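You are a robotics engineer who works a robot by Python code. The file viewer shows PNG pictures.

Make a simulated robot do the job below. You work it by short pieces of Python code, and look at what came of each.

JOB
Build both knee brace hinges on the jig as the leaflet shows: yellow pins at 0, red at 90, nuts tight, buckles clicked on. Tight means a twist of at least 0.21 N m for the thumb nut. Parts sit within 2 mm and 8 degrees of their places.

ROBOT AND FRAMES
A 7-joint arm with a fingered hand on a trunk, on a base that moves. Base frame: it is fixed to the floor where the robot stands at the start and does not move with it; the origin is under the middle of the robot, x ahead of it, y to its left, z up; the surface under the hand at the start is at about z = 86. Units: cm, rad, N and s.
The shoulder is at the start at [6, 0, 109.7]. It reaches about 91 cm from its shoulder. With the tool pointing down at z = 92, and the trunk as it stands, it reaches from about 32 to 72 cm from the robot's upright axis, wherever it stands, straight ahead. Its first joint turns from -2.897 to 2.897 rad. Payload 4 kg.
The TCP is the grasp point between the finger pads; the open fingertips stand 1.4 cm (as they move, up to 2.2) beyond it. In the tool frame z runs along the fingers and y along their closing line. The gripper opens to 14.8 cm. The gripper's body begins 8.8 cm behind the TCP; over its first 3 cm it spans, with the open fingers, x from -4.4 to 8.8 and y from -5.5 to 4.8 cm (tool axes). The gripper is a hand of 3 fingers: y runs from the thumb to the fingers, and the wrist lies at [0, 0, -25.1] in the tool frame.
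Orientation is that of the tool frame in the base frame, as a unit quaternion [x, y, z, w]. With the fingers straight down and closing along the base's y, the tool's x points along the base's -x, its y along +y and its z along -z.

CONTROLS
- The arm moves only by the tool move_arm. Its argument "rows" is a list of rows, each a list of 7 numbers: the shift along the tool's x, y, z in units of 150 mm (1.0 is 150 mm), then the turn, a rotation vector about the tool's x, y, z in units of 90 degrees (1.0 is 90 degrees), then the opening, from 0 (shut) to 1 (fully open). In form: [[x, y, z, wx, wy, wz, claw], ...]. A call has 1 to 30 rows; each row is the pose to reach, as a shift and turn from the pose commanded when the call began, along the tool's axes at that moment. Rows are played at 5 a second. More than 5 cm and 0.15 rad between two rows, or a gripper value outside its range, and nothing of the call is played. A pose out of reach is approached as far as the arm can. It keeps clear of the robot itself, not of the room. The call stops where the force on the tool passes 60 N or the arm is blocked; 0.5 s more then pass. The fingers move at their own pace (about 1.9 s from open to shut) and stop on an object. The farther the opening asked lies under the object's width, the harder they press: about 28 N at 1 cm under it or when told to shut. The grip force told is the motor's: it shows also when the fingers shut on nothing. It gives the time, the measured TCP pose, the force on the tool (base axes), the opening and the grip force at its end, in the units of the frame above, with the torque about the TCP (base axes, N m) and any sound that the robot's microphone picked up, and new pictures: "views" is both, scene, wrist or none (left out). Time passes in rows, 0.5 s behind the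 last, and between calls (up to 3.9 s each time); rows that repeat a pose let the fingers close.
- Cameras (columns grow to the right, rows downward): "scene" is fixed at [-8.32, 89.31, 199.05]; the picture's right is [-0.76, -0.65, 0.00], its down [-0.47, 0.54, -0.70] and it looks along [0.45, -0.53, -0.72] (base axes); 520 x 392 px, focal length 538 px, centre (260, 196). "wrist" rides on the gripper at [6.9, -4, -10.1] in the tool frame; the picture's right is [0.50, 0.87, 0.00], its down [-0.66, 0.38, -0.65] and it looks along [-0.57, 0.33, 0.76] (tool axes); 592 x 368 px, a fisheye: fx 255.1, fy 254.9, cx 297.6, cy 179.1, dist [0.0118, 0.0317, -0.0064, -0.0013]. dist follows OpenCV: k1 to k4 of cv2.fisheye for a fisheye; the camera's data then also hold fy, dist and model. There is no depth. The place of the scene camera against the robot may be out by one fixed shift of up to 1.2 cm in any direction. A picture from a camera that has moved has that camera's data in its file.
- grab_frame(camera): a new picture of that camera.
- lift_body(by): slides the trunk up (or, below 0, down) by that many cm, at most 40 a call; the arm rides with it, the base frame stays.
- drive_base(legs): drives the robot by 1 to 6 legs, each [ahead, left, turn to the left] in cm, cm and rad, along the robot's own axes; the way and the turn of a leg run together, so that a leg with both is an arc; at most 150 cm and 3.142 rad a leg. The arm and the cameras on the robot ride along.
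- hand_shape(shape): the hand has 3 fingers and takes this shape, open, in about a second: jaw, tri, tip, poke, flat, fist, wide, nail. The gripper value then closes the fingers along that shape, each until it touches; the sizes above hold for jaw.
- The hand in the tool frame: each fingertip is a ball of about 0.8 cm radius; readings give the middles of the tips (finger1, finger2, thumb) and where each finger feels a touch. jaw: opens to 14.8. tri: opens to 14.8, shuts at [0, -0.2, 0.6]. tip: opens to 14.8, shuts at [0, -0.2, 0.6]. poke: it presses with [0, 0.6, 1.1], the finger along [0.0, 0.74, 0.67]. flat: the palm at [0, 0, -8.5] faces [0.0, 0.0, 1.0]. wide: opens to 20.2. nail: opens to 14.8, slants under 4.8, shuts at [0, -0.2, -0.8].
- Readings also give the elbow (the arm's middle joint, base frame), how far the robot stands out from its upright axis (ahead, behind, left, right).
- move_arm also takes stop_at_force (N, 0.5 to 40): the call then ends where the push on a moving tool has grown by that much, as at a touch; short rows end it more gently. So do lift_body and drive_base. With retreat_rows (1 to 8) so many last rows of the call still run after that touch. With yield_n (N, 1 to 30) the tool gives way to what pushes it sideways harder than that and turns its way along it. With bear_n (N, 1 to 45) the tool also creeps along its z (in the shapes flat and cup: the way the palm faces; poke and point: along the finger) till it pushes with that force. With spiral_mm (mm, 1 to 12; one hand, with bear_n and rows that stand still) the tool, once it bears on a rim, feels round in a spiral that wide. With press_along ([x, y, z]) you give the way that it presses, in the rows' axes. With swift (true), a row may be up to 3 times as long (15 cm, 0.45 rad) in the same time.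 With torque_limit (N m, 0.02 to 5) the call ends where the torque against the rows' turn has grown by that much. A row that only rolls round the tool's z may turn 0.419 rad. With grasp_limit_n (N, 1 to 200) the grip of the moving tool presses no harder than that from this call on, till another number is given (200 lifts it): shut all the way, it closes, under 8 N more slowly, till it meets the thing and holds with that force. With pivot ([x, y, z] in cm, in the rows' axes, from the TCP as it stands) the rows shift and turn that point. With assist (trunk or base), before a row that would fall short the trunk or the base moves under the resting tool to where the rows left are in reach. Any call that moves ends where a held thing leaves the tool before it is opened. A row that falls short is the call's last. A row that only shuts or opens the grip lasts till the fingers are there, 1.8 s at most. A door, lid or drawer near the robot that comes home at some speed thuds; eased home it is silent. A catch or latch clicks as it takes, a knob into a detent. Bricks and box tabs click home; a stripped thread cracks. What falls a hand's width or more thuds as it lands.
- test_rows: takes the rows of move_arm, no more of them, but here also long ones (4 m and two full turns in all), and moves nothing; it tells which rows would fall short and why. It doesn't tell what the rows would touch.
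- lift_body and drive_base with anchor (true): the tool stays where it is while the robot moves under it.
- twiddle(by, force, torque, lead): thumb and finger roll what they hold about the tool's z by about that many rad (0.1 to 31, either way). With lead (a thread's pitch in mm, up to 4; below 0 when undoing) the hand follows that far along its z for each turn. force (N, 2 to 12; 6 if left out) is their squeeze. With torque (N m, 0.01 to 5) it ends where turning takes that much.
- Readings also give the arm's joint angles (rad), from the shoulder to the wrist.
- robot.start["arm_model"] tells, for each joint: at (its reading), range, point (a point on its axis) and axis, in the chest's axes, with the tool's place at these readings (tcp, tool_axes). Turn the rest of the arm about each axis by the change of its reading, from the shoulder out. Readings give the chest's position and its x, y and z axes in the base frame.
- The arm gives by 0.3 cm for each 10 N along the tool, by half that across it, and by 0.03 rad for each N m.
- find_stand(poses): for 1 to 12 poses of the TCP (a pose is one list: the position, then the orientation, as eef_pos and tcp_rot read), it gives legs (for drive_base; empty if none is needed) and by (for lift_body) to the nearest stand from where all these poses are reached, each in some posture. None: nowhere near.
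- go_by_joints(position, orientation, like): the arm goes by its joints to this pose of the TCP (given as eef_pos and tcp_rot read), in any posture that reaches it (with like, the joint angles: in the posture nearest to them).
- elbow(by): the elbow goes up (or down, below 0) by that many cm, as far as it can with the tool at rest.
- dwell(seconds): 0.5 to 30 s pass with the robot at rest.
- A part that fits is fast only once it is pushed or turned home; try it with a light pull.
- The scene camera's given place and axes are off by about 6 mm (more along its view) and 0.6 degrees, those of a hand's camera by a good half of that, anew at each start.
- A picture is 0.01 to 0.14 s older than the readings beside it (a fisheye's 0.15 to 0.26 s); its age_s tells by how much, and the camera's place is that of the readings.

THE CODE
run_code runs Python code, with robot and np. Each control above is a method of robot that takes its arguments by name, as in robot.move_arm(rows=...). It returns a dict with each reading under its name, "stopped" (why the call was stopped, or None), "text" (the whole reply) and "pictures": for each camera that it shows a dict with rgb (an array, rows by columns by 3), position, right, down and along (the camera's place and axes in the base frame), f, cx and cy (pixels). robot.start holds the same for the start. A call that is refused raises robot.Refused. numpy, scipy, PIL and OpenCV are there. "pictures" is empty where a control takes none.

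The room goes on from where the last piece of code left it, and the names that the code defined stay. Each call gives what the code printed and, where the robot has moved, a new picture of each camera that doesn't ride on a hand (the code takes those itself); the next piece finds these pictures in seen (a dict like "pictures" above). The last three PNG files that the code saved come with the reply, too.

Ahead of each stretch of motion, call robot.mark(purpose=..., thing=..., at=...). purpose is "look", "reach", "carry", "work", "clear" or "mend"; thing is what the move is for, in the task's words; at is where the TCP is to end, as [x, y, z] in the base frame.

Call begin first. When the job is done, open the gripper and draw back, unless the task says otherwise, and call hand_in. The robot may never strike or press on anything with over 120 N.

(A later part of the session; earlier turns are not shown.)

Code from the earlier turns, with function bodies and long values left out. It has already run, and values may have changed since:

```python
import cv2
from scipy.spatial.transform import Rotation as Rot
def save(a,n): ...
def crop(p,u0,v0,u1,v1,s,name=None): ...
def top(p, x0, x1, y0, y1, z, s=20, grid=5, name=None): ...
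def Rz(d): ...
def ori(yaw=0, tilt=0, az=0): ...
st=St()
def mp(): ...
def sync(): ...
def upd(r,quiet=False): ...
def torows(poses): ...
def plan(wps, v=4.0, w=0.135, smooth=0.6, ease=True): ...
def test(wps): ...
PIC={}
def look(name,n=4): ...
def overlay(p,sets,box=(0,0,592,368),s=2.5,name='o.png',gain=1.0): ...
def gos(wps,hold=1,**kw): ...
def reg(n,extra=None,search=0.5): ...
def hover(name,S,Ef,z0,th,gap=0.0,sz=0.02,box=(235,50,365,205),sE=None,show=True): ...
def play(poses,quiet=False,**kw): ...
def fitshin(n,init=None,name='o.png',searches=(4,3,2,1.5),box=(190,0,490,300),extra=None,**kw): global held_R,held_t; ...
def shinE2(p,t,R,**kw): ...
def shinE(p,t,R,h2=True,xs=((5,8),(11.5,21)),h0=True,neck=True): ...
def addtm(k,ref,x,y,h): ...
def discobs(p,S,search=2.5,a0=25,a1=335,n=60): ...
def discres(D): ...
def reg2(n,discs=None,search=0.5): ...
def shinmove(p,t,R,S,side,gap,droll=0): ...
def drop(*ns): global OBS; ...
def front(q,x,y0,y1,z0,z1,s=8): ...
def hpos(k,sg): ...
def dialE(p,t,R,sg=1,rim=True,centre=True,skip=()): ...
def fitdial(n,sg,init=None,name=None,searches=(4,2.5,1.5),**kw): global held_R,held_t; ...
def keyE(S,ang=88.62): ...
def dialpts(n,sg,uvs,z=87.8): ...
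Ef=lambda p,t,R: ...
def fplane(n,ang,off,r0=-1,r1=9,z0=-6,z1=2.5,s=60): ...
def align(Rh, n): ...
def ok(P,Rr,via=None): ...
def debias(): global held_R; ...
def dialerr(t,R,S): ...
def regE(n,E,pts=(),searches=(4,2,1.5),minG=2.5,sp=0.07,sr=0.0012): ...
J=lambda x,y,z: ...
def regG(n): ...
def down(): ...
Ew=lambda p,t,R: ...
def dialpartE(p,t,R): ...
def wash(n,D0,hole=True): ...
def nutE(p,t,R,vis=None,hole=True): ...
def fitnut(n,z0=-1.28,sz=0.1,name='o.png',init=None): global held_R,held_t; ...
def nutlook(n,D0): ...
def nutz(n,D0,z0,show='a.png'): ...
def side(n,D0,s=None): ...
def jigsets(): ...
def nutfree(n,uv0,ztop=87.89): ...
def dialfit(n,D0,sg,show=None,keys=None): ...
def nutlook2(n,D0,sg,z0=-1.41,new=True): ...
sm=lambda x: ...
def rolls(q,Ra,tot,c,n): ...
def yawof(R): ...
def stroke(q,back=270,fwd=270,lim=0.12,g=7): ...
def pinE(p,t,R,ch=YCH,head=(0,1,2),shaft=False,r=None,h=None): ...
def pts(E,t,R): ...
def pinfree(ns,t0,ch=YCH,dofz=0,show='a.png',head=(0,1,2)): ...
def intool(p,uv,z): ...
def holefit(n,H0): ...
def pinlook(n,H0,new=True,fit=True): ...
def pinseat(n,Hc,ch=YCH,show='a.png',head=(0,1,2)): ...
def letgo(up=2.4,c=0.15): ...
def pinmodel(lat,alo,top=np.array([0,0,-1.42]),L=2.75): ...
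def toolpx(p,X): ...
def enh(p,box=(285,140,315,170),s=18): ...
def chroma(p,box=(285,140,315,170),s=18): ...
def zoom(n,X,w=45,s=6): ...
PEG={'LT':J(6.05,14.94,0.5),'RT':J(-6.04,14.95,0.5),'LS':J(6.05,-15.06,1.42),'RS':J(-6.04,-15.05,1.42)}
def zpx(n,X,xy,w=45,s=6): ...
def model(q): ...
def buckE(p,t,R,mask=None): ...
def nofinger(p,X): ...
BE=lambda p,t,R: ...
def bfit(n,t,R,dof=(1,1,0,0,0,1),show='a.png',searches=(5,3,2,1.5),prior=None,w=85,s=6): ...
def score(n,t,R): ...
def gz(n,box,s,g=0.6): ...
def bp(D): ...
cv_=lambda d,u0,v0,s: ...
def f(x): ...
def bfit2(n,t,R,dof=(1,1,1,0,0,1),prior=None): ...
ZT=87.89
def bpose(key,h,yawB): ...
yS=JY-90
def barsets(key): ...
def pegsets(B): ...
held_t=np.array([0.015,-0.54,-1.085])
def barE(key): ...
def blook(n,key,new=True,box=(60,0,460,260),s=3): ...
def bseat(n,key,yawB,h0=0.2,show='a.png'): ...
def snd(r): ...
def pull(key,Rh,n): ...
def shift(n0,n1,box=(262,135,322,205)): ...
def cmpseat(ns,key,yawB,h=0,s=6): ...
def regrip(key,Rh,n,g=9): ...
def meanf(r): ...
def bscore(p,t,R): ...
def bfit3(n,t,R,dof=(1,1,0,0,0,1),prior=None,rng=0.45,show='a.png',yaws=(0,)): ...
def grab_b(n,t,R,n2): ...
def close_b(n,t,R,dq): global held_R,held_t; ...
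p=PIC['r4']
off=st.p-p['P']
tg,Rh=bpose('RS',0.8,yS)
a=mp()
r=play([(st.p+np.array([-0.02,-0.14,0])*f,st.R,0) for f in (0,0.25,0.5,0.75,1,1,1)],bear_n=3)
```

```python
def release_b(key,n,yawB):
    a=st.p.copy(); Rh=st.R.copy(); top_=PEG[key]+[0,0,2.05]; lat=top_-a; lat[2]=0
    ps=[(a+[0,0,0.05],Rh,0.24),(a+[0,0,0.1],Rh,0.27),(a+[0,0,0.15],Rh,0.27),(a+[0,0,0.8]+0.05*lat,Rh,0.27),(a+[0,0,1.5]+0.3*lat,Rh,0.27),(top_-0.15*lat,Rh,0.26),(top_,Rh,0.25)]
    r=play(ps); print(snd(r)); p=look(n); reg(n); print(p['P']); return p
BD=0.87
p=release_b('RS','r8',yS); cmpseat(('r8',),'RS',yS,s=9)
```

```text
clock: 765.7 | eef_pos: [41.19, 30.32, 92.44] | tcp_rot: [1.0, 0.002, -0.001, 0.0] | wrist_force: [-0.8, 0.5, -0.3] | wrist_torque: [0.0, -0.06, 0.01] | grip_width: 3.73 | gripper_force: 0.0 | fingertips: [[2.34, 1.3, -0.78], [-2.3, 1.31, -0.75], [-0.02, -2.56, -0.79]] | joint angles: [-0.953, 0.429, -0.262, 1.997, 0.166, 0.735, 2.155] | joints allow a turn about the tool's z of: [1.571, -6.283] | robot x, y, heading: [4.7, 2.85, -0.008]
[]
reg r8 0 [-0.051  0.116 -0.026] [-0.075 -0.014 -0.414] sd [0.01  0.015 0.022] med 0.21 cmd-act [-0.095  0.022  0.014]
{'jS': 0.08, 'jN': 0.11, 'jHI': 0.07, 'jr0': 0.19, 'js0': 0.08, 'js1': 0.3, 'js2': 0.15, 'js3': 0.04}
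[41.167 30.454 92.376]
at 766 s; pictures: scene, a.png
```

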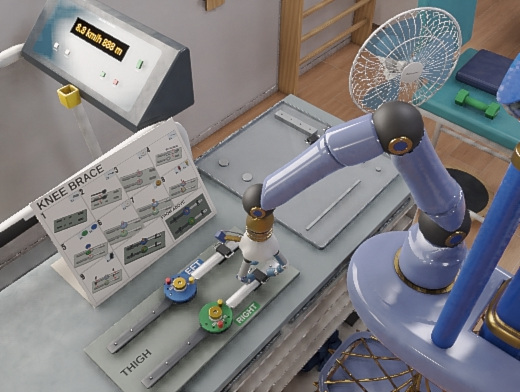

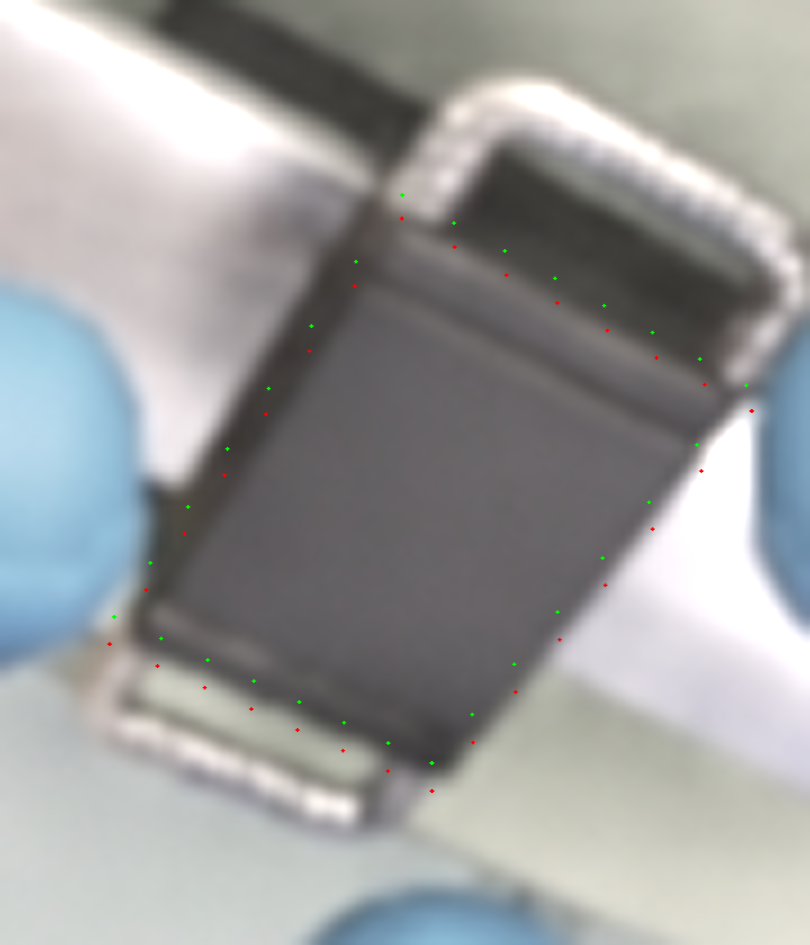

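```python
def press_b(key,n,name):
    robot.mark(purpose='work',thing=name,at=[float(x) for x in PEG[key]+[0,0,0.95]])
    p=PIC[n]; off=st.p-p['P']; Rh=st.R.copy(); q=PEG[key]+[0,0,1.62]+off*[0.9,0.9,1]
    ps=[(st.p+(q-st.p)*f,Rh,c) for f,c in((0.3,0.14),(0.7,0.04),(1,0),(1,0))]
    ps+=[(q-[0,0,z],Rh,0) for z in (0.25,0.45,0.62,0.85,1.1,1.35,1.55,1.6,1.6)]
    p0=st.p.copy(); r=upd(robot.move_arm(rows=torows(ps),grasp_limit_n=200)); print(snd(r))
    if r['stopped']: sync()
    else: st.p,st.R,st.c=ps[-1][0].copy(),Rh,0
    return r
def lift_b(key,n,Rh):
    a=st.p.copy(); q=PEG[key]-Rh@np.array([0.015,-0.58,0])+[0,0,1.75]; q[:2]+=(a-mp())[:2]*0; lat=q-a; lat[2]=0; h=q[2]-a[2]
    ps=[(a+[0,0,0.35*h],Rh,0),(a+[0,0,0.75*h],Rh,0),(a+[0,0,h]+0.1*lat,Rh,0.08),(q-0.4*lat+[0,0,0.1],Rh,0.18),(q,Rh,0.28),(q,Rh,0.28)]
    r=play(ps); print(snd(r)); p=look(n); reg(n); print(p['P']); return p
r=press_b('RS','r8','second buckle'); Rh=st.R.copy()
p=lift_b('RS','r9',Rh); cmpseat(('r8','r9'),'RS',yS,s=7)
```

```text
clock: 768.4 | eef_pos: [41.07, 30.3, 91.26] | tcp_rot: [1.0, 0.002, 0.001, -0.003] | wrist_force: [-1.5, -1.6, 24.3] | wrist_torque: [-0.07, 0.03, 0.02] | grip_width: 0.01 | gripper_force: 28.1 | fingertips: [[0.57, 0.32, -0.87], [-0.48, 0.32, -0.84], [0.04, -0.56, -0.88]] | joint angles: [-0.949, 0.454, -0.255, 2.007, 0.176, 0.698, 2.152] | joints allow a turn about the tool's z of: [1.571, -6.283] | robot x, y, heading: [4.7, 2.85, -0.008] | heard: snap
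['heard: snap']
clock: 770.1 | eef_pos: [41.13, 29.87, 92.05] | tcp_rot: [1.0, 0.004, -0.001, -0.002] | wrist_force: [-0.7, -0.1, -0.5] | wrist_torque: [0.0, -0.03, 0.01] | grip_width: 4.51 | gripper_force: 0.1 | fingertips: [[2.47, 1.4, -0.82], [-2.33, 1.4, -0.76], [0.03, -2.73, -0.78]] | joint angles: [-0.946, 0.428, -0.262, 2.014, 0.169, 0.719, 2.147] | joints allow a turn about the tool's z of: [1.571, -6.283] | robot x, y, heading: [4.7, 2.85, -0.008]
[]
reg r9 0 [-0.091  0.064 -0.056] [ 0.091  0.099 -0.2  ] sd [0.01  0.033 0.06 ] med 0.28 cmd-act [-0.014 -0.072  0.061]
{'jS': 0.15, 'jN': 0.03, 'jHI': 0.02, 'js0': 0.2, 'js1': 0.17, 'js2': 0.14, 'js3': 0.23}
[41.072 29.968 92.03 ]
at 770 s; pictures: scene, a.png
```

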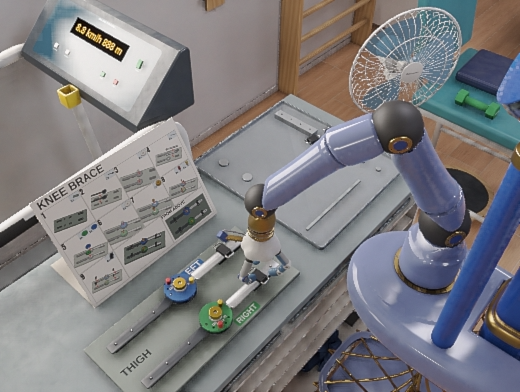

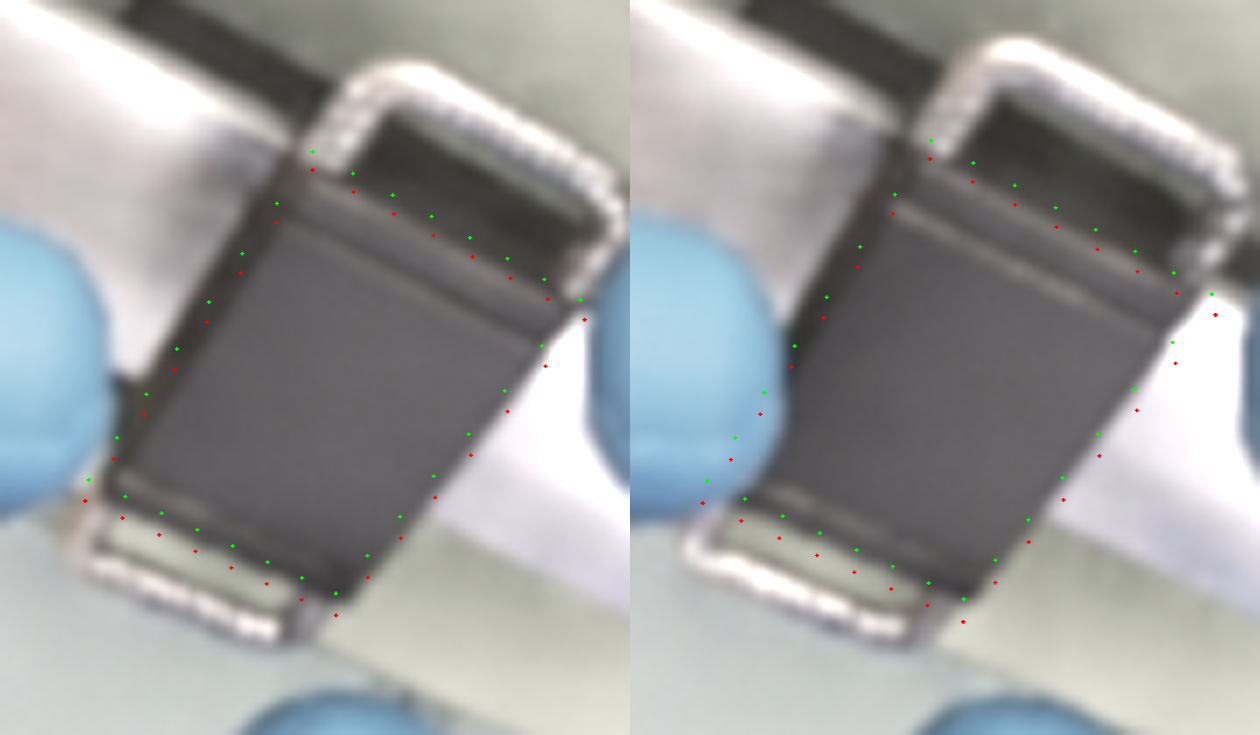

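```python
def pull_b(key,Rh,n,up=0.42):
    r=regrip(key,Rh,n); a=st.p.copy(); z0=mp()[2]; p1=look(n+'a')
    r=play([(a+[0,0,z],Rh,0) for z in (up*0.25,up*0.5,up*0.75,up,up,up)]); print('pull',meanf(r),'rose',mp()[2]-z0,snd(r))
    p2=look(n+'b'); save(np.hstack([crop(x,200,80,400,245,3.6) for x in (p1,p2)]),'a.png'); return a,r
a,r=pull_b('RS',Rh,'r9')
```

```text
clock: 771.2 | eef_pos: [41.17, 29.79, 90.49] | tcp_rot: [1.0, 0.004, -0.001, -0.001] | wrist_force: [0.1, -0.1, 0.0] | wrist_torque: [0.0, 0.02, -0.01] | grip_width: 3.96 | gripper_force: 0.0 | fingertips: [[2.48, 1.33, -0.84], [-2.53, 1.4, -0.82], [-0.09, -2.83, -0.82]] | joint angles: [-0.935, 0.459, -0.253, 2.026, 0.183, 0.677, 2.131] | joints allow a turn about the tool's z of: [1.571, -6.283] | robot x, y, heading: [4.7, 2.85, -0.008]
clock: 773.1 | eef_pos: [41.17, 29.8, 90.52] | tcp_rot: [1.0, 0.004, -0.001, -0.001] | wrist_force: [2.1, 1.7, 0.3] | mean force: [0.79, 0.93, 0.27] | wrist_torque: [-0.04, -0.03, -0.01] | grip_width: 3.18 | gripper_force: 9.3 | fingertips: [[1.88, 1.15, -1.02], [-1.73, 1.09, -1.03], [-0.02, -2.52, -0.76]] | touch: [[1.81, 0.54, -0.36], [-1.58, 0.45, -0.52], [0.01, -1.92, -0.75]] | joint angles: [-0.937, 0.459, -0.253, 2.028, 0.182, 0.675, 2.133] | joints allow a turn about the tool's z of: [1.571, -6.283] | robot x, y, heading: [4.7, 2.85, -0.008]
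[]
clock: 774.4 | eef_pos: [41.17, 29.67, 90.76] | tcp_rot: [1.0, 0.003, 0.0, 0.0] | wrist_force: [0.3, 0.2, -1.0] | mean force: [0.0, 0.56, -1.68] | wrist_torque: [0.0, 0.01, 0.04] | grip_width: 3.08 | gripper_force: 8.9 | fingertips: [[1.79, 1.09, -0.93], [-1.72, 1.16, -0.9], [-0.02, -2.52, -0.76]] | touch: [[1.72, 0.43, -0.34], [-1.57, 0.49, -0.39], [-0.02, -1.97, -0.77]] | joint angles: [-0.937, 0.454, -0.257, 2.023, 0.178, 0.686, 2.135] | joints allow a turn about the tool's z of: [1.571, -6.283] | robot x, y, heading: [4.7, 2.84, -0.008]
pull -1.68 rose 0.2400000000000091 []
at 774 s; pictures: scene, a.png
```

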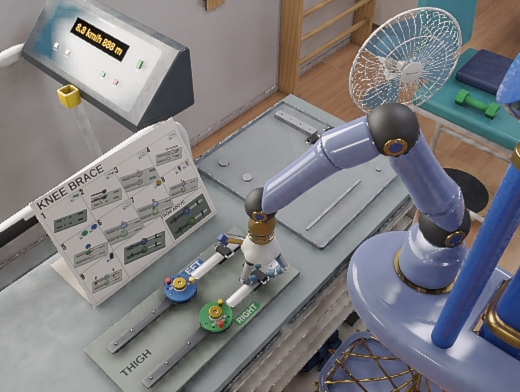

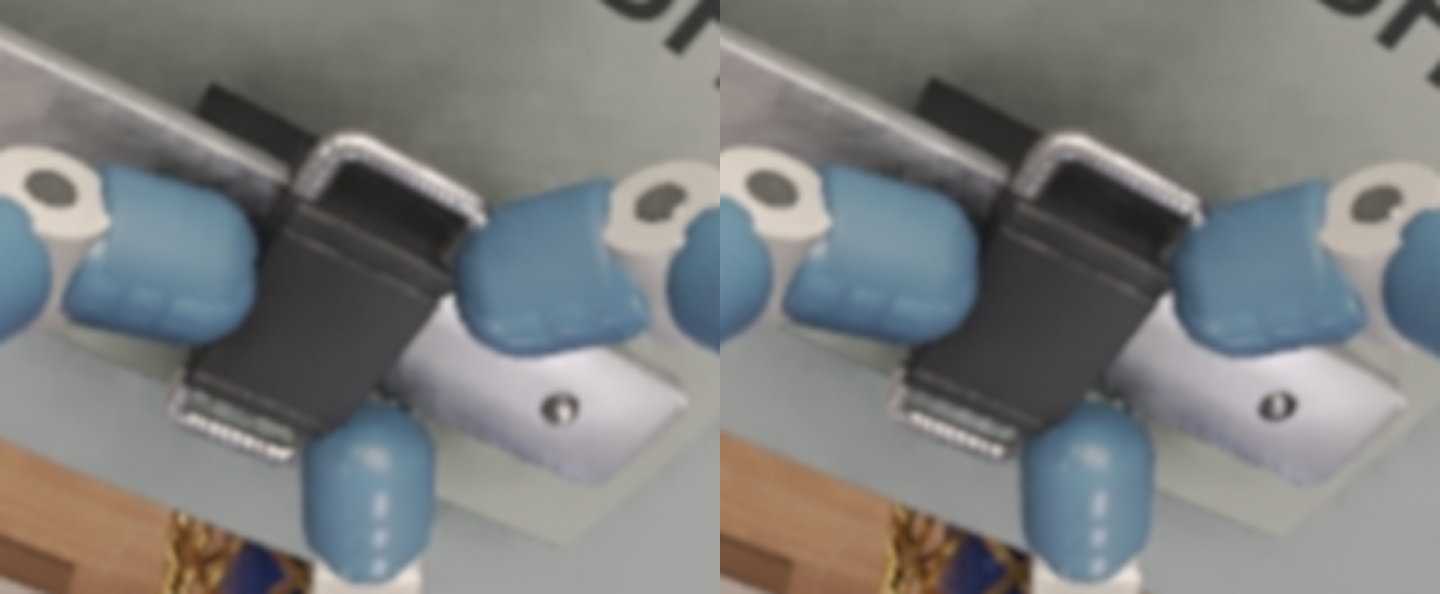

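```python
def unpull(a,Rh,name):
    r=play([(a+[0,0,z],Rh,0) for z in (0.25,0.1,0.0)]); print(snd(r))
    robot.mark(purpose='clear',thing=name,at=[float(x) for x in a+[0,0,2.3]])
    r=play([(a,Rh,0.25),(a+[0,0,0.05],Rh,0.28),(a+[0,0,0.15],Rh,0.28),(a+[0,0,0.9],Rh,0.29),(a+[0,0,1.8],Rh,0.29),(a+[0,0,2.3],Rh,0.29)]); print(snd(r))
unpull(a,Rh,'second buckle')
p=look('r10'); reg('r10'); cmpseat(('r9','r10'),'RS',yS,s=6)
import shutil; shutil.copy('a.png','b.png')
robot.mark(purpose='reach',thing='third buckle',at=[64.3,-23.6,87.9])
w1=[(st.p+[1,-2.5,2.0],ori(-175),0.25,2.5),(np.array([55,0,95.5]),ori(-140),0.03,4),(np.array([63.6,-21.5,93.]),ori(-122),None,4),(np.array([64.3,-23.6,91.2]),None,None,2)]
test(w1)
r=gos(w1,hold=1)
p=look('s1'); overlay(p,[pts(BE(p,np.array([64.3,-23.65,ZT]),Rz(68.7)),np.array([64.3,-23.65,ZT]),Rz(68.7))],(100,0,500,300),3,'a.png')
```

```text
clock: 775.3 | eef_pos: [41.25, 29.77, 90.63] | tcp_rot: [1.0, 0.003, 0.0, 0.0] | wrist_force: [1.8, -1.8, 3.3] | wrist_torque: [-0.03, 0.01, 0.04] | grip_width: 3.14 | gripper_force: 8.9 | fingertips: [[1.88, 1.12, -1.01], [-1.82, 1.06, -1.06], [0.02, -2.4, -0.83]] | touch: [[1.77, 0.47, -0.47], [-1.53, 0.52, -0.35], [0.0, -1.93, -0.8]] | joint angles: [-0.937, 0.461, -0.255, 2.025, 0.182, 0.679, 2.133] | joints allow a turn about the tool's z of: [1.571, -6.283] | robot x, y, heading: [4.7, 2.84, -0.008]
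[]
clock: 777.5 | eef_pos: [41.13, 29.7, 92.68] | tcp_rot: [1.0, 0.003, 0.0, -0.002] | wrist_force: [-0.4, -0.4, 0.5] | wrist_torque: [0.03, 0.0, -0.02] | grip_width: 4.2 | gripper_force: 0.0 | fingertips: [[2.49, 1.5, -0.93], [-2.54, 1.48, -0.9], [0.04, -2.9, -0.78]] | joint angles: [-0.949, 0.412, -0.267, 2.014, 0.162, 0.735, 2.149] | joints allow a turn about the tool's z of: [1.571, -6.283] | robot x, y, heading: [4.7, 2.85, -0.008]
[]
reg r10 0 [-0.107  0.005 -0.17 ] [-0.194 -0.026 -0.921] sd [0.01  0.015 0.024] med 0.25 cmd-act [0.013 0.043 0.192]
{'jS': 0.09, 'jN': 0.05, 'jHI': 0.07, 'jr0': 0.28, 'js0': 0.16, 'js1': 0.18, 'js2': 0.09, 'js3': 0.13}
18 every row is in reach
fingertips at the last pose, as now bent (base frame): [[67.0, -22.4, 91.9], [64.4, -26.6, 91.9], [62.0, -22.2, 91.8]]
clock: 781.6 | eef_pos: [64.68, -23.7, 90.93] | tcp_rot: [0.873, 0.487, 0.002, -0.003] | wrist_force: [0.4, -0.6, 0.0] | wrist_torque: [-0.03, 0.0, 0.01] | grip_width: 0.36 | gripper_force: 0.1 | fingertips: [[0.72, 0.43, -0.77], [-0.88, 0.47, -0.83], [0.02, -1.05, -0.77]] | joint angles: [0.365, 0.944, -0.187, 1.087, 0.175, 1.126, 0.005] | joints allow a turn about the tool's z of: [3.316, -3.491] | robot x, y, heading: [4.7, 2.85, -0.008]
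at 782 s; pictures: scene, b.png, a.png
```

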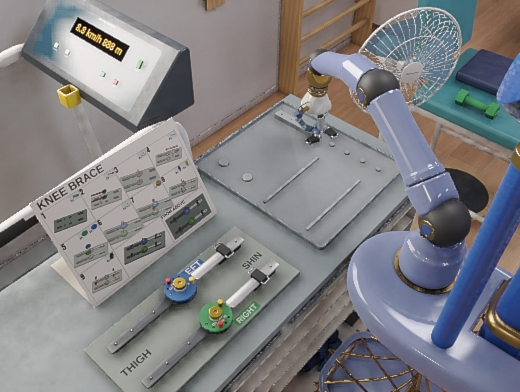

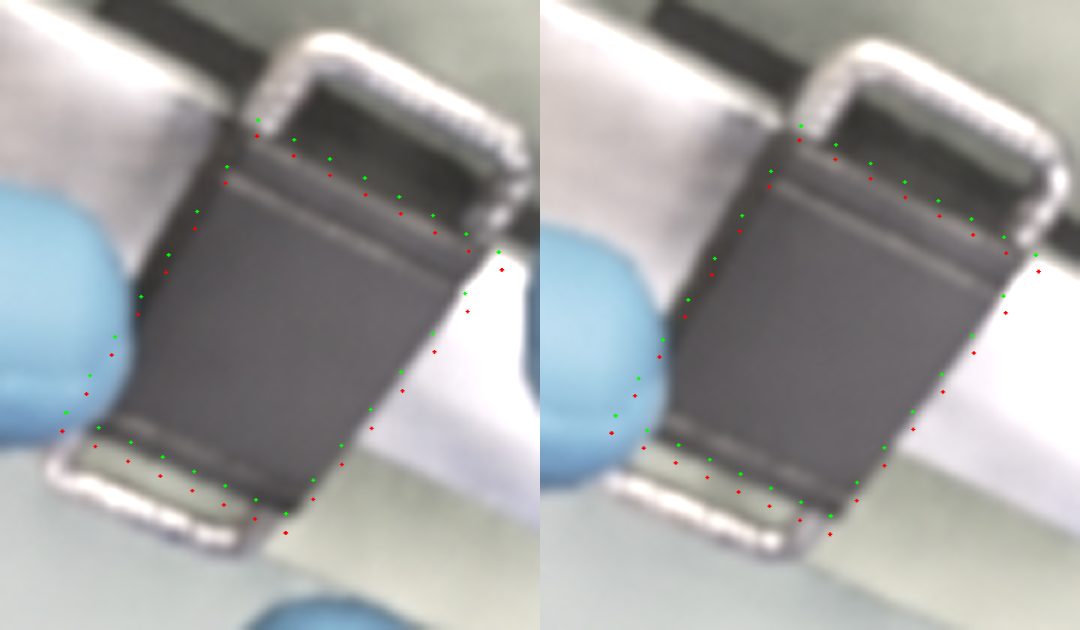

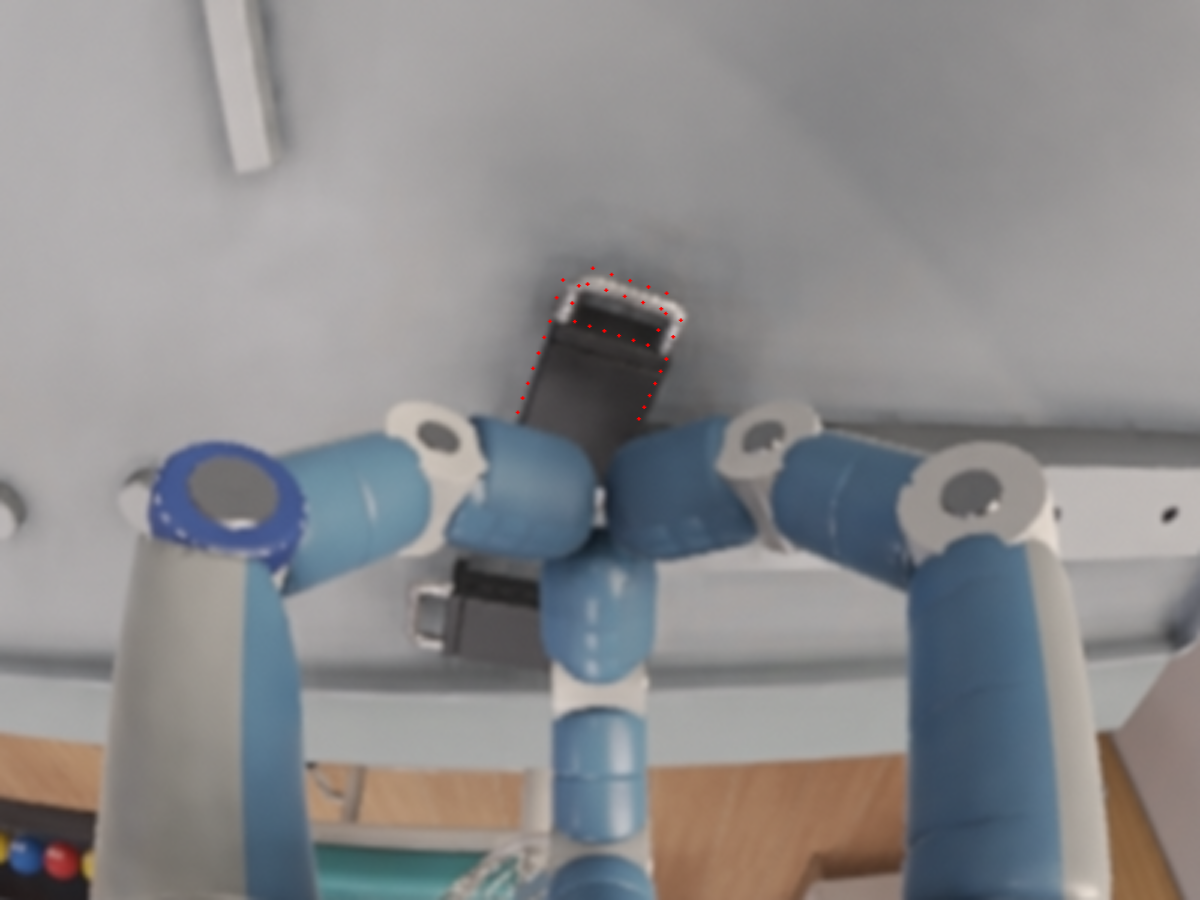

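```python
p=PIC['s1']; off=st.p-p['P']; print(off)
tg=np.array([64.2,-23.6,87.75])+off*[1,1,0]
r=gos([(tg+[0,0,1.3],None,0.02,1.2),(tg,None,0.02,0.5)],smooth=0.35,hold=0,stop_at_force=2.5)
if mp()[2]<88.25:
    robot.mark(purpose='work',thing='third buckle',at=[64.5,-17.5,87.9])
    a=st.p.copy()
    ps=[(a,st.R,0.02)]*2+plan([(a+[0.2,6.2,0],None,None)],v=0.8,smooth=0.5)
    r=play(ps,bear_n=4,press_along=down())
p=look('s2'); crop(p,100,0,500,300,3,'a.png')
```

```text
[-0.28   0.092  0.24 ]
clock: 783.7 | eef_pos: [64.02, -23.48, 88.01] | tcp_rot: [0.873, 0.488, 0.002, -0.003] | wrist_force: [0.5, 0.1, 1.1] | wrist_torque: [0.0, 0.02, 0.03] | grip_width: 0.33 | gripper_force: 0.1 | fingertips: [[0.72, 0.43, -0.77], [-0.82, 0.5, -0.76], [0.02, -1.05, -0.77]] | touch: [-, [-0.86, 0.56, 0.02], [0.06, -0.99, 0.0]] | joint angles: [0.365, 0.97, -0.182, 1.134, 0.178, 1.052, -0.002] | joints allow a turn about the tool's z of: [3.316, -3.491] | robot x, y, heading: [4.7, 2.85, -0.008] | stopped in row 6: the force on the tool changed by as much as was asked; the commanded pose now lies on the row's line, as far along as the tool got
clock: 786.4 | eef_pos: [64.26, -17.41, 87.99] | tcp_rot: [0.873, 0.487, 0.003, -0.002] | wrist_force: [0.3, -0.3, 3.2] | wrist_torque: [-0.04, 0.02, -0.04] | grip_width: 0.27 | gripper_force: 0.1 | fingertips: [[0.72, 0.43, -0.77], [-0.82, 0.5, -0.76], [0.02, -0.84, -0.82]] | touch: [-, [-0.63, 0.3, -0.01], [-0.06, -0.98, -0.03]] | joint angles: [0.257, 0.897, -0.18, 1.281, 0.176, 0.977, 0.087] | joints allow a turn about the tool's z of: [3.316, -3.665] | robot x, y, heading: [4.7, 2.85, -0.008]
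at 787 s; pictures: scene, a.png
```

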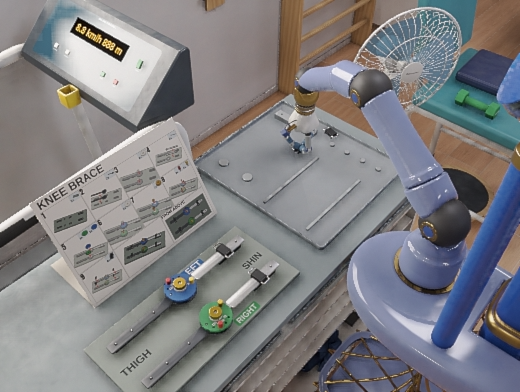

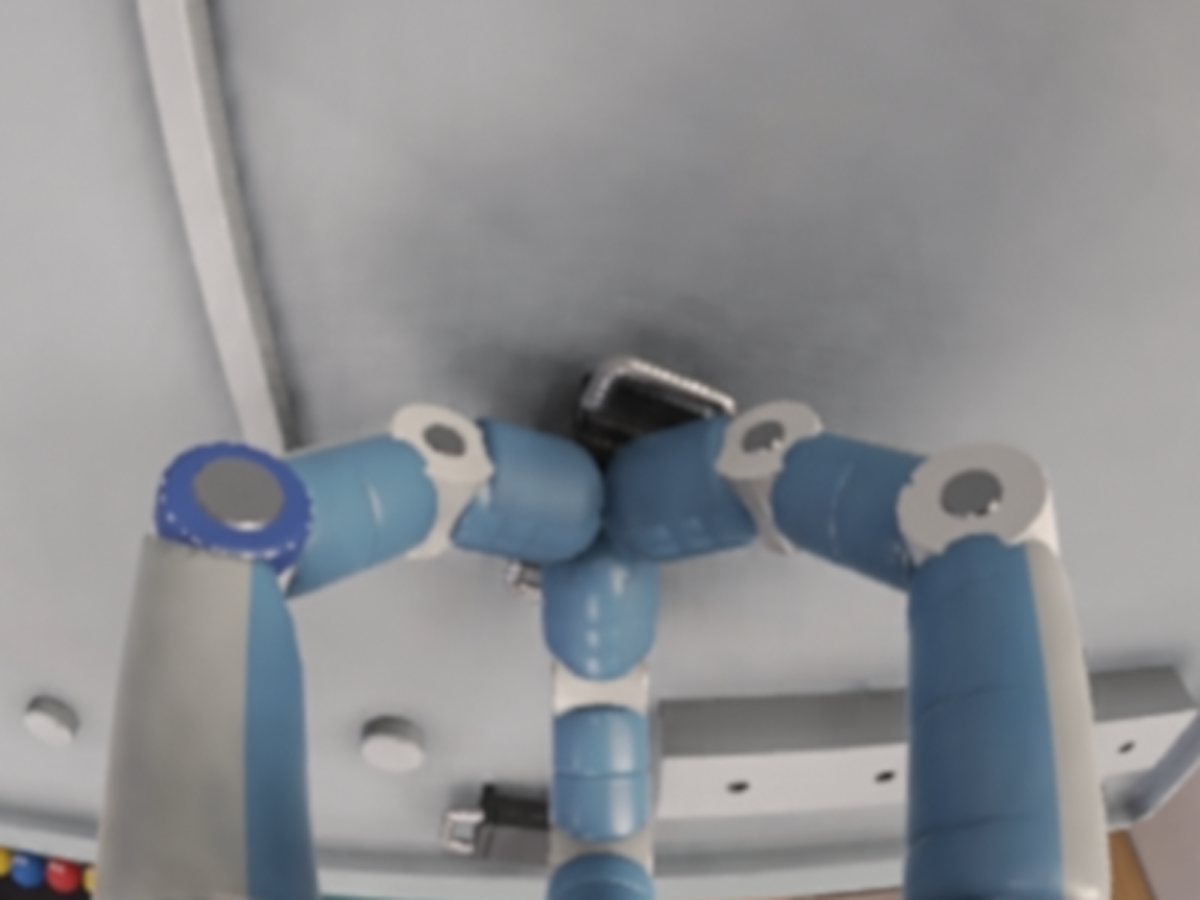

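```python
t4,R4=bfit3('p18',np.array([62.2,-30.3,ZT]),Rz(-10),yaws=(-5,0,5),show='b.png')
y4=Rot.from_matrix(R4).as_euler('ZYX',degrees=True)[0]
robot.mark(purpose='reach',thing='fourth buckle',at=[float(t4[0]),float(t4[1]),88.0])
R4h=ori(y4-180)
w1=[(st.p+[0,0,1.5],None,0.02,1.0),(np.array([63,-24,91.3]),ori(-160),None,3),(np.array([t4[0]-0.2,t4[1]+0.3,90.6]),R4h,None,2)]
test(w1); r=gos(w1,hold=1)
p=look('s3'); overlay(p,[pts(BE(p,t4,R4),t4,R4)],(100,0,500,300),3,'a.png'); print(p['P'],st.p)
```

```text
p18 t [ 61.875 -30.425  87.89 ] ypr [-15.634   0.      0.   ] score 0.57 in tool [ -3.947 -13.702   3.305]
13 every row is in reach
fingertips at the last pose, as now bent (base frame): [[62.3, -30.8, 91.2], [60.8, -30.4, 91.2], [61.9, -29.3, 91.2]]
clock: 789.5 | eef_pos: [61.73, -29.98, 90.37] | tcp_rot: [0.99, -0.138, 0.0, -0.004] | wrist_force: [0.3, 0.0, -0.2] | wrist_torque: [-0.01, -0.01, 0.01] | grip_width: 0.43 | gripper_force: 0.1 | fingertips: [[0.72, 0.43, -0.77], [-0.82, 0.5, -0.76], [0.0, -1.0, -0.8]] | joint angles: [0.36, 1.012, -0.447, 1.037, 0.414, 1.176, 1.07] | joints allow a turn about the tool's z of: [2.094, -4.538] | robot x, y, heading: [4.7, 2.85, -0.008]
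[ 61.725 -29.933  90.43 ] [ 61.675 -30.125  90.6  ]
at 789 s; pictures: scene, b.png, a.png
```

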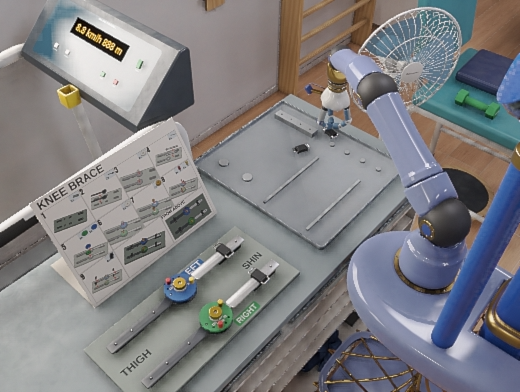

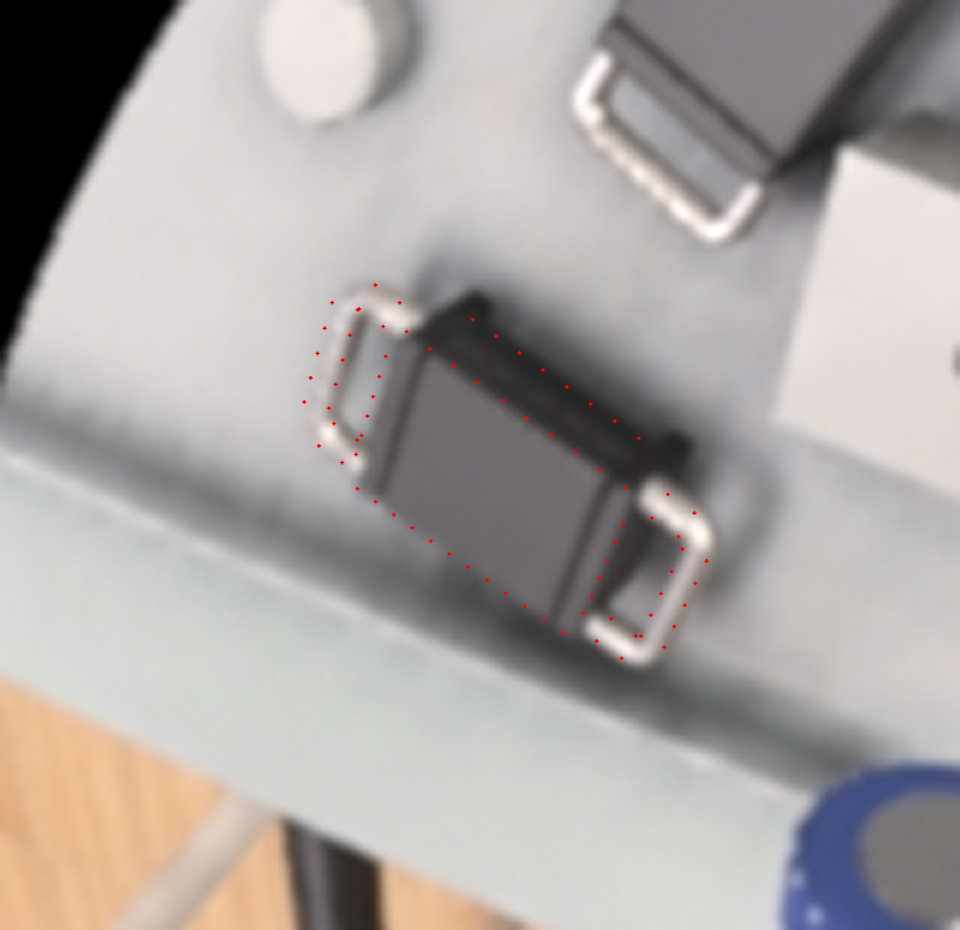

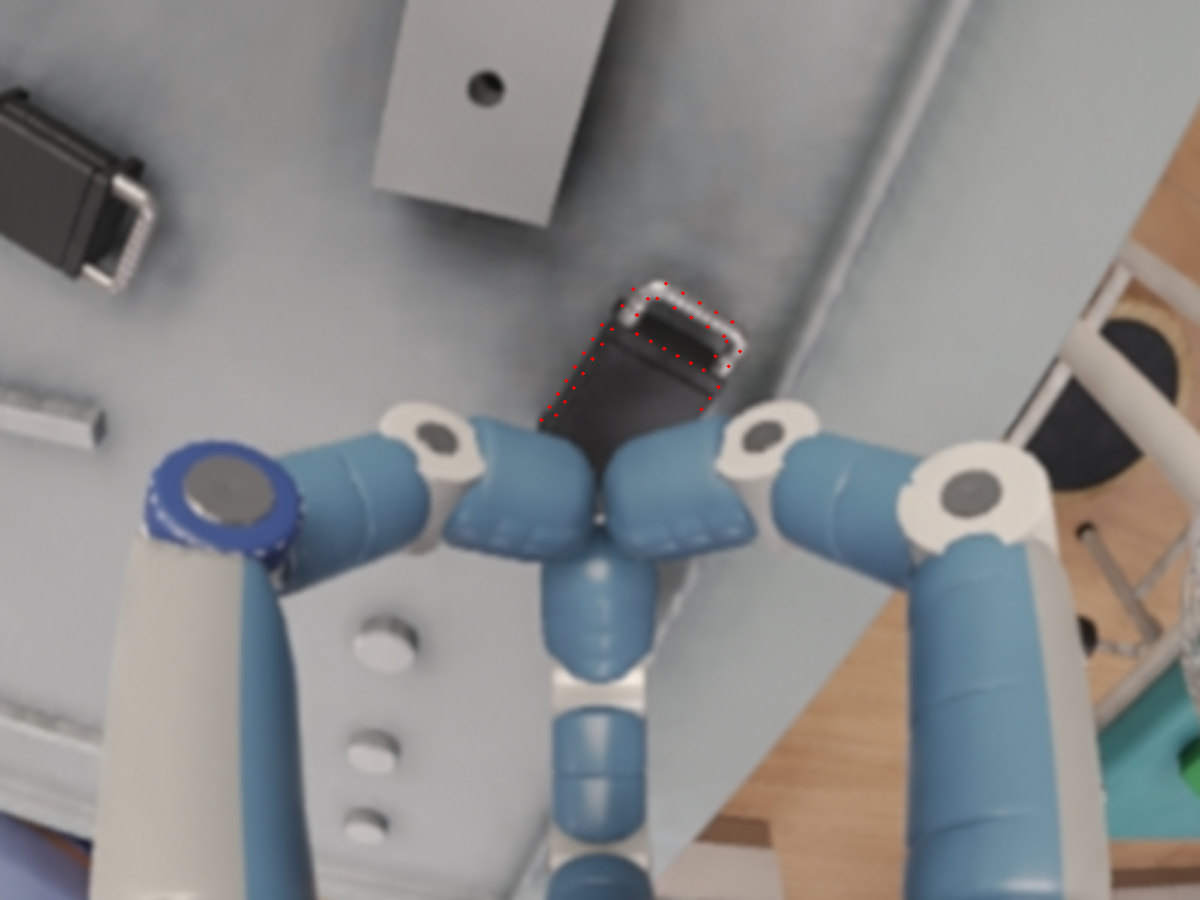

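```python
p=PIC['s3']; off=st.p-p['P']
tg=np.array([61.9,-30.25,87.75])+off*[1,1,0]
r=gos([(tg+[0,0,1.3],None,0.02,1.2),(tg,None,0.02,0.5)],smooth=0.35,hold=0,stop_at_force=2.5)
if mp()[2]<88.25:
    robot.mark(purpose='work',thing='fourth buckle',at=[62.0,-27.3,87.9])
    a=st.p.copy()
    ps=[(a,st.R,0.02)]*2+plan([(a+[0.1,3.0,0],ori(-183),None)],v=0.7,smooth=0.5)
    r=play(ps,bear_n=4,press_along=down())
    robot.mark(purpose='reach',thing='fourth buckle',at=[62.0,-28.0,86.8])
    a=st.p.copy(); Rh=ori(-183)
    r=play([(a+[0,0,0.5],Rh,0.02),(a+[0,-0.1,1.0],Rh,0.1),(a+[0,-0.4,1.2],Rh,0.2),(a+[0,-0.7,1.15],Rh,0.29),(a+[0,-0.75,1.1],Rh,0.29)])
p=look('s4'); t,R=bfit3('s4',np.array([62.0,-27.4,ZT]),Rz(-3),yaws=(-6,0,6))
crop(p,60,0,540,330,2.4,'b.png')
```

```text
clock: 791.3 | eef_pos: [61.99, -30.52, 88.0] | tcp_rot: [0.991, -0.136, 0.0, -0.004] | wrist_force: [0.0, -0.5, 1.5] | wrist_torque: [0.02, 0.01, 0.0] | grip_width: 0.33 | gripper_force: 0.0 | fingertips: [[0.72, 0.43, -0.77], [-0.82, 0.5, -0.76], [0.0, -1.0, -0.8]] | touch: [[0.79, 0.5, -0.03], [-0.79, 0.47, -0.04], [-0.01, -0.92, -0.02]] | joint angles: [0.374, 1.058, -0.435, 1.023, 0.422, 1.143, 1.061] | joints allow a turn about the tool's z of: [2.094, -4.538] | robot x, y, heading: [4.7, 2.85, -0.008] | stopped in row 5: the force on the tool changed by as much as was asked; the commanded pose now lies on the row's line, as far along as the tool got
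clock: 793.4 | eef_pos: [62.05, -27.4, 87.95] | tcp_rot: [1.0, -0.026, 0.001, 0.0] | wrist_force: [-0.4, -0.2, 5.7] | wrist_torque: [-0.03, 0.0, -0.03] | grip_width: 0.35 | gripper_force: 0.0 | fingertips: [[0.79, 0.47, -0.77], [-0.9, 0.58, -0.82], [0.0, -0.92, -0.84]] | touch: [[0.87, 0.48, -0.16], [-0.56, 0.46, -0.07], [-0.05, -0.41, -0.11]] | joint angles: [0.33, 0.998, -0.394, 1.136, 0.377, 1.073, 0.888] | joints allow a turn about the tool's z of: [2.443, -4.363] | robot x, y, heading: [4.7, 2.85, -0.008]
clock: 794.9 | eef_pos: [61.91, -28.15, 88.9] | tcp_rot: [1.0, -0.027, 0.001, -0.002] | wrist_force: [0.2, -0.2, -0.2] | wrist_torque: [0.02, 0.01, -0.02] | grip_width: 3.92 | gripper_force: 0.1 | fingertips: [[2.48, 1.42, -0.88], [-2.48, 1.39, -0.75], [0.0, -2.9, -0.72]] | joint angles: [0.342, 0.993, -0.396, 1.11, 0.374, 1.107, 0.885] | joints allow a turn about the tool's z of: [2.269, -4.363] | robot x, y, heading: [4.7, 2.85, -0.008]
s4 t [ 62.056 -27.939  87.89 ] ypr [-9.202  0.     0.   ] score 0.82 in tool [ 0.118 -0.124  1.053]
at 795 s; pictures: scene, a.png, b.png
```

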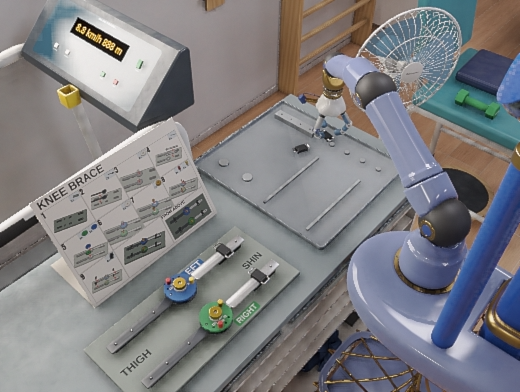

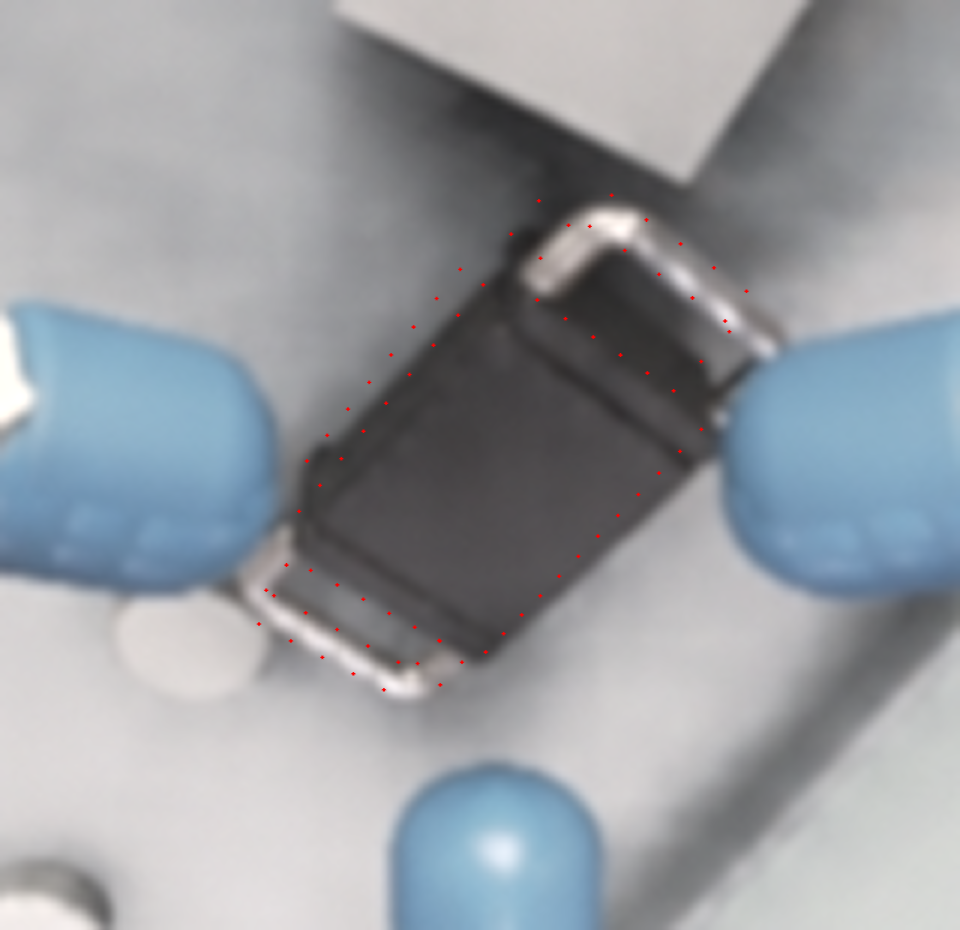

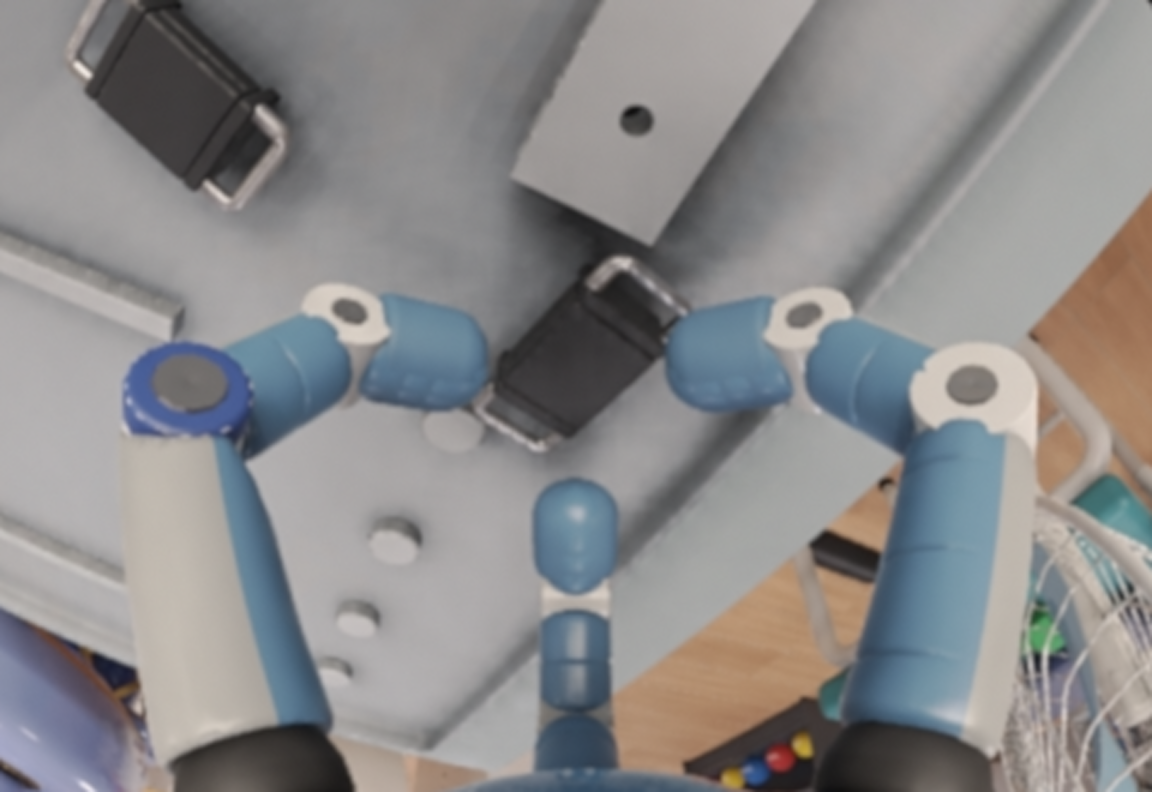

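```python
t,R=bfit3('s4',np.array([62.05,-28.0,ZT]),Rz(-15),yaws=(-4,0,4),rng=0.3)
p=PIC['s4']; im=top(p,55,70,-35,-19,87.9,s=55,grid=1)
yb=Rot.from_matrix(R).as_euler('ZYX',degrees=True)[0]
for dpsi,col in((0,(255,255,0)),(8,(0,255,0))):
    Rh_=ori(yb-180+dpsi); c=t-Rh_@np.array([0,-0.58,0])
    for al in(30,150,270):
        u=Rh_@np.array([np.cos(np.radians(al)),np.sin(np.radians(al)),0]); v=np.array([-u[1],u[0],0])
        for s_ in(1,-1):
            A=c+2.3*u+0.85*s_*v; B=c+6.2*u+0.7*s_*v
            cv2.line(im,(int((-19-A[1])*55),int((70-A[0])*55)),(int((-19-B[1])*55),int((70-B[0])*55)),col,1)
save(im,'b.png')
```

```text
s4 t [ 62.018 -28.134  87.89 ] ypr [-12.966   0.      0.   ] score 0.61 in tool [0.091 0.073 1.052]
at 795 s; pictures: a.png, b.png
```

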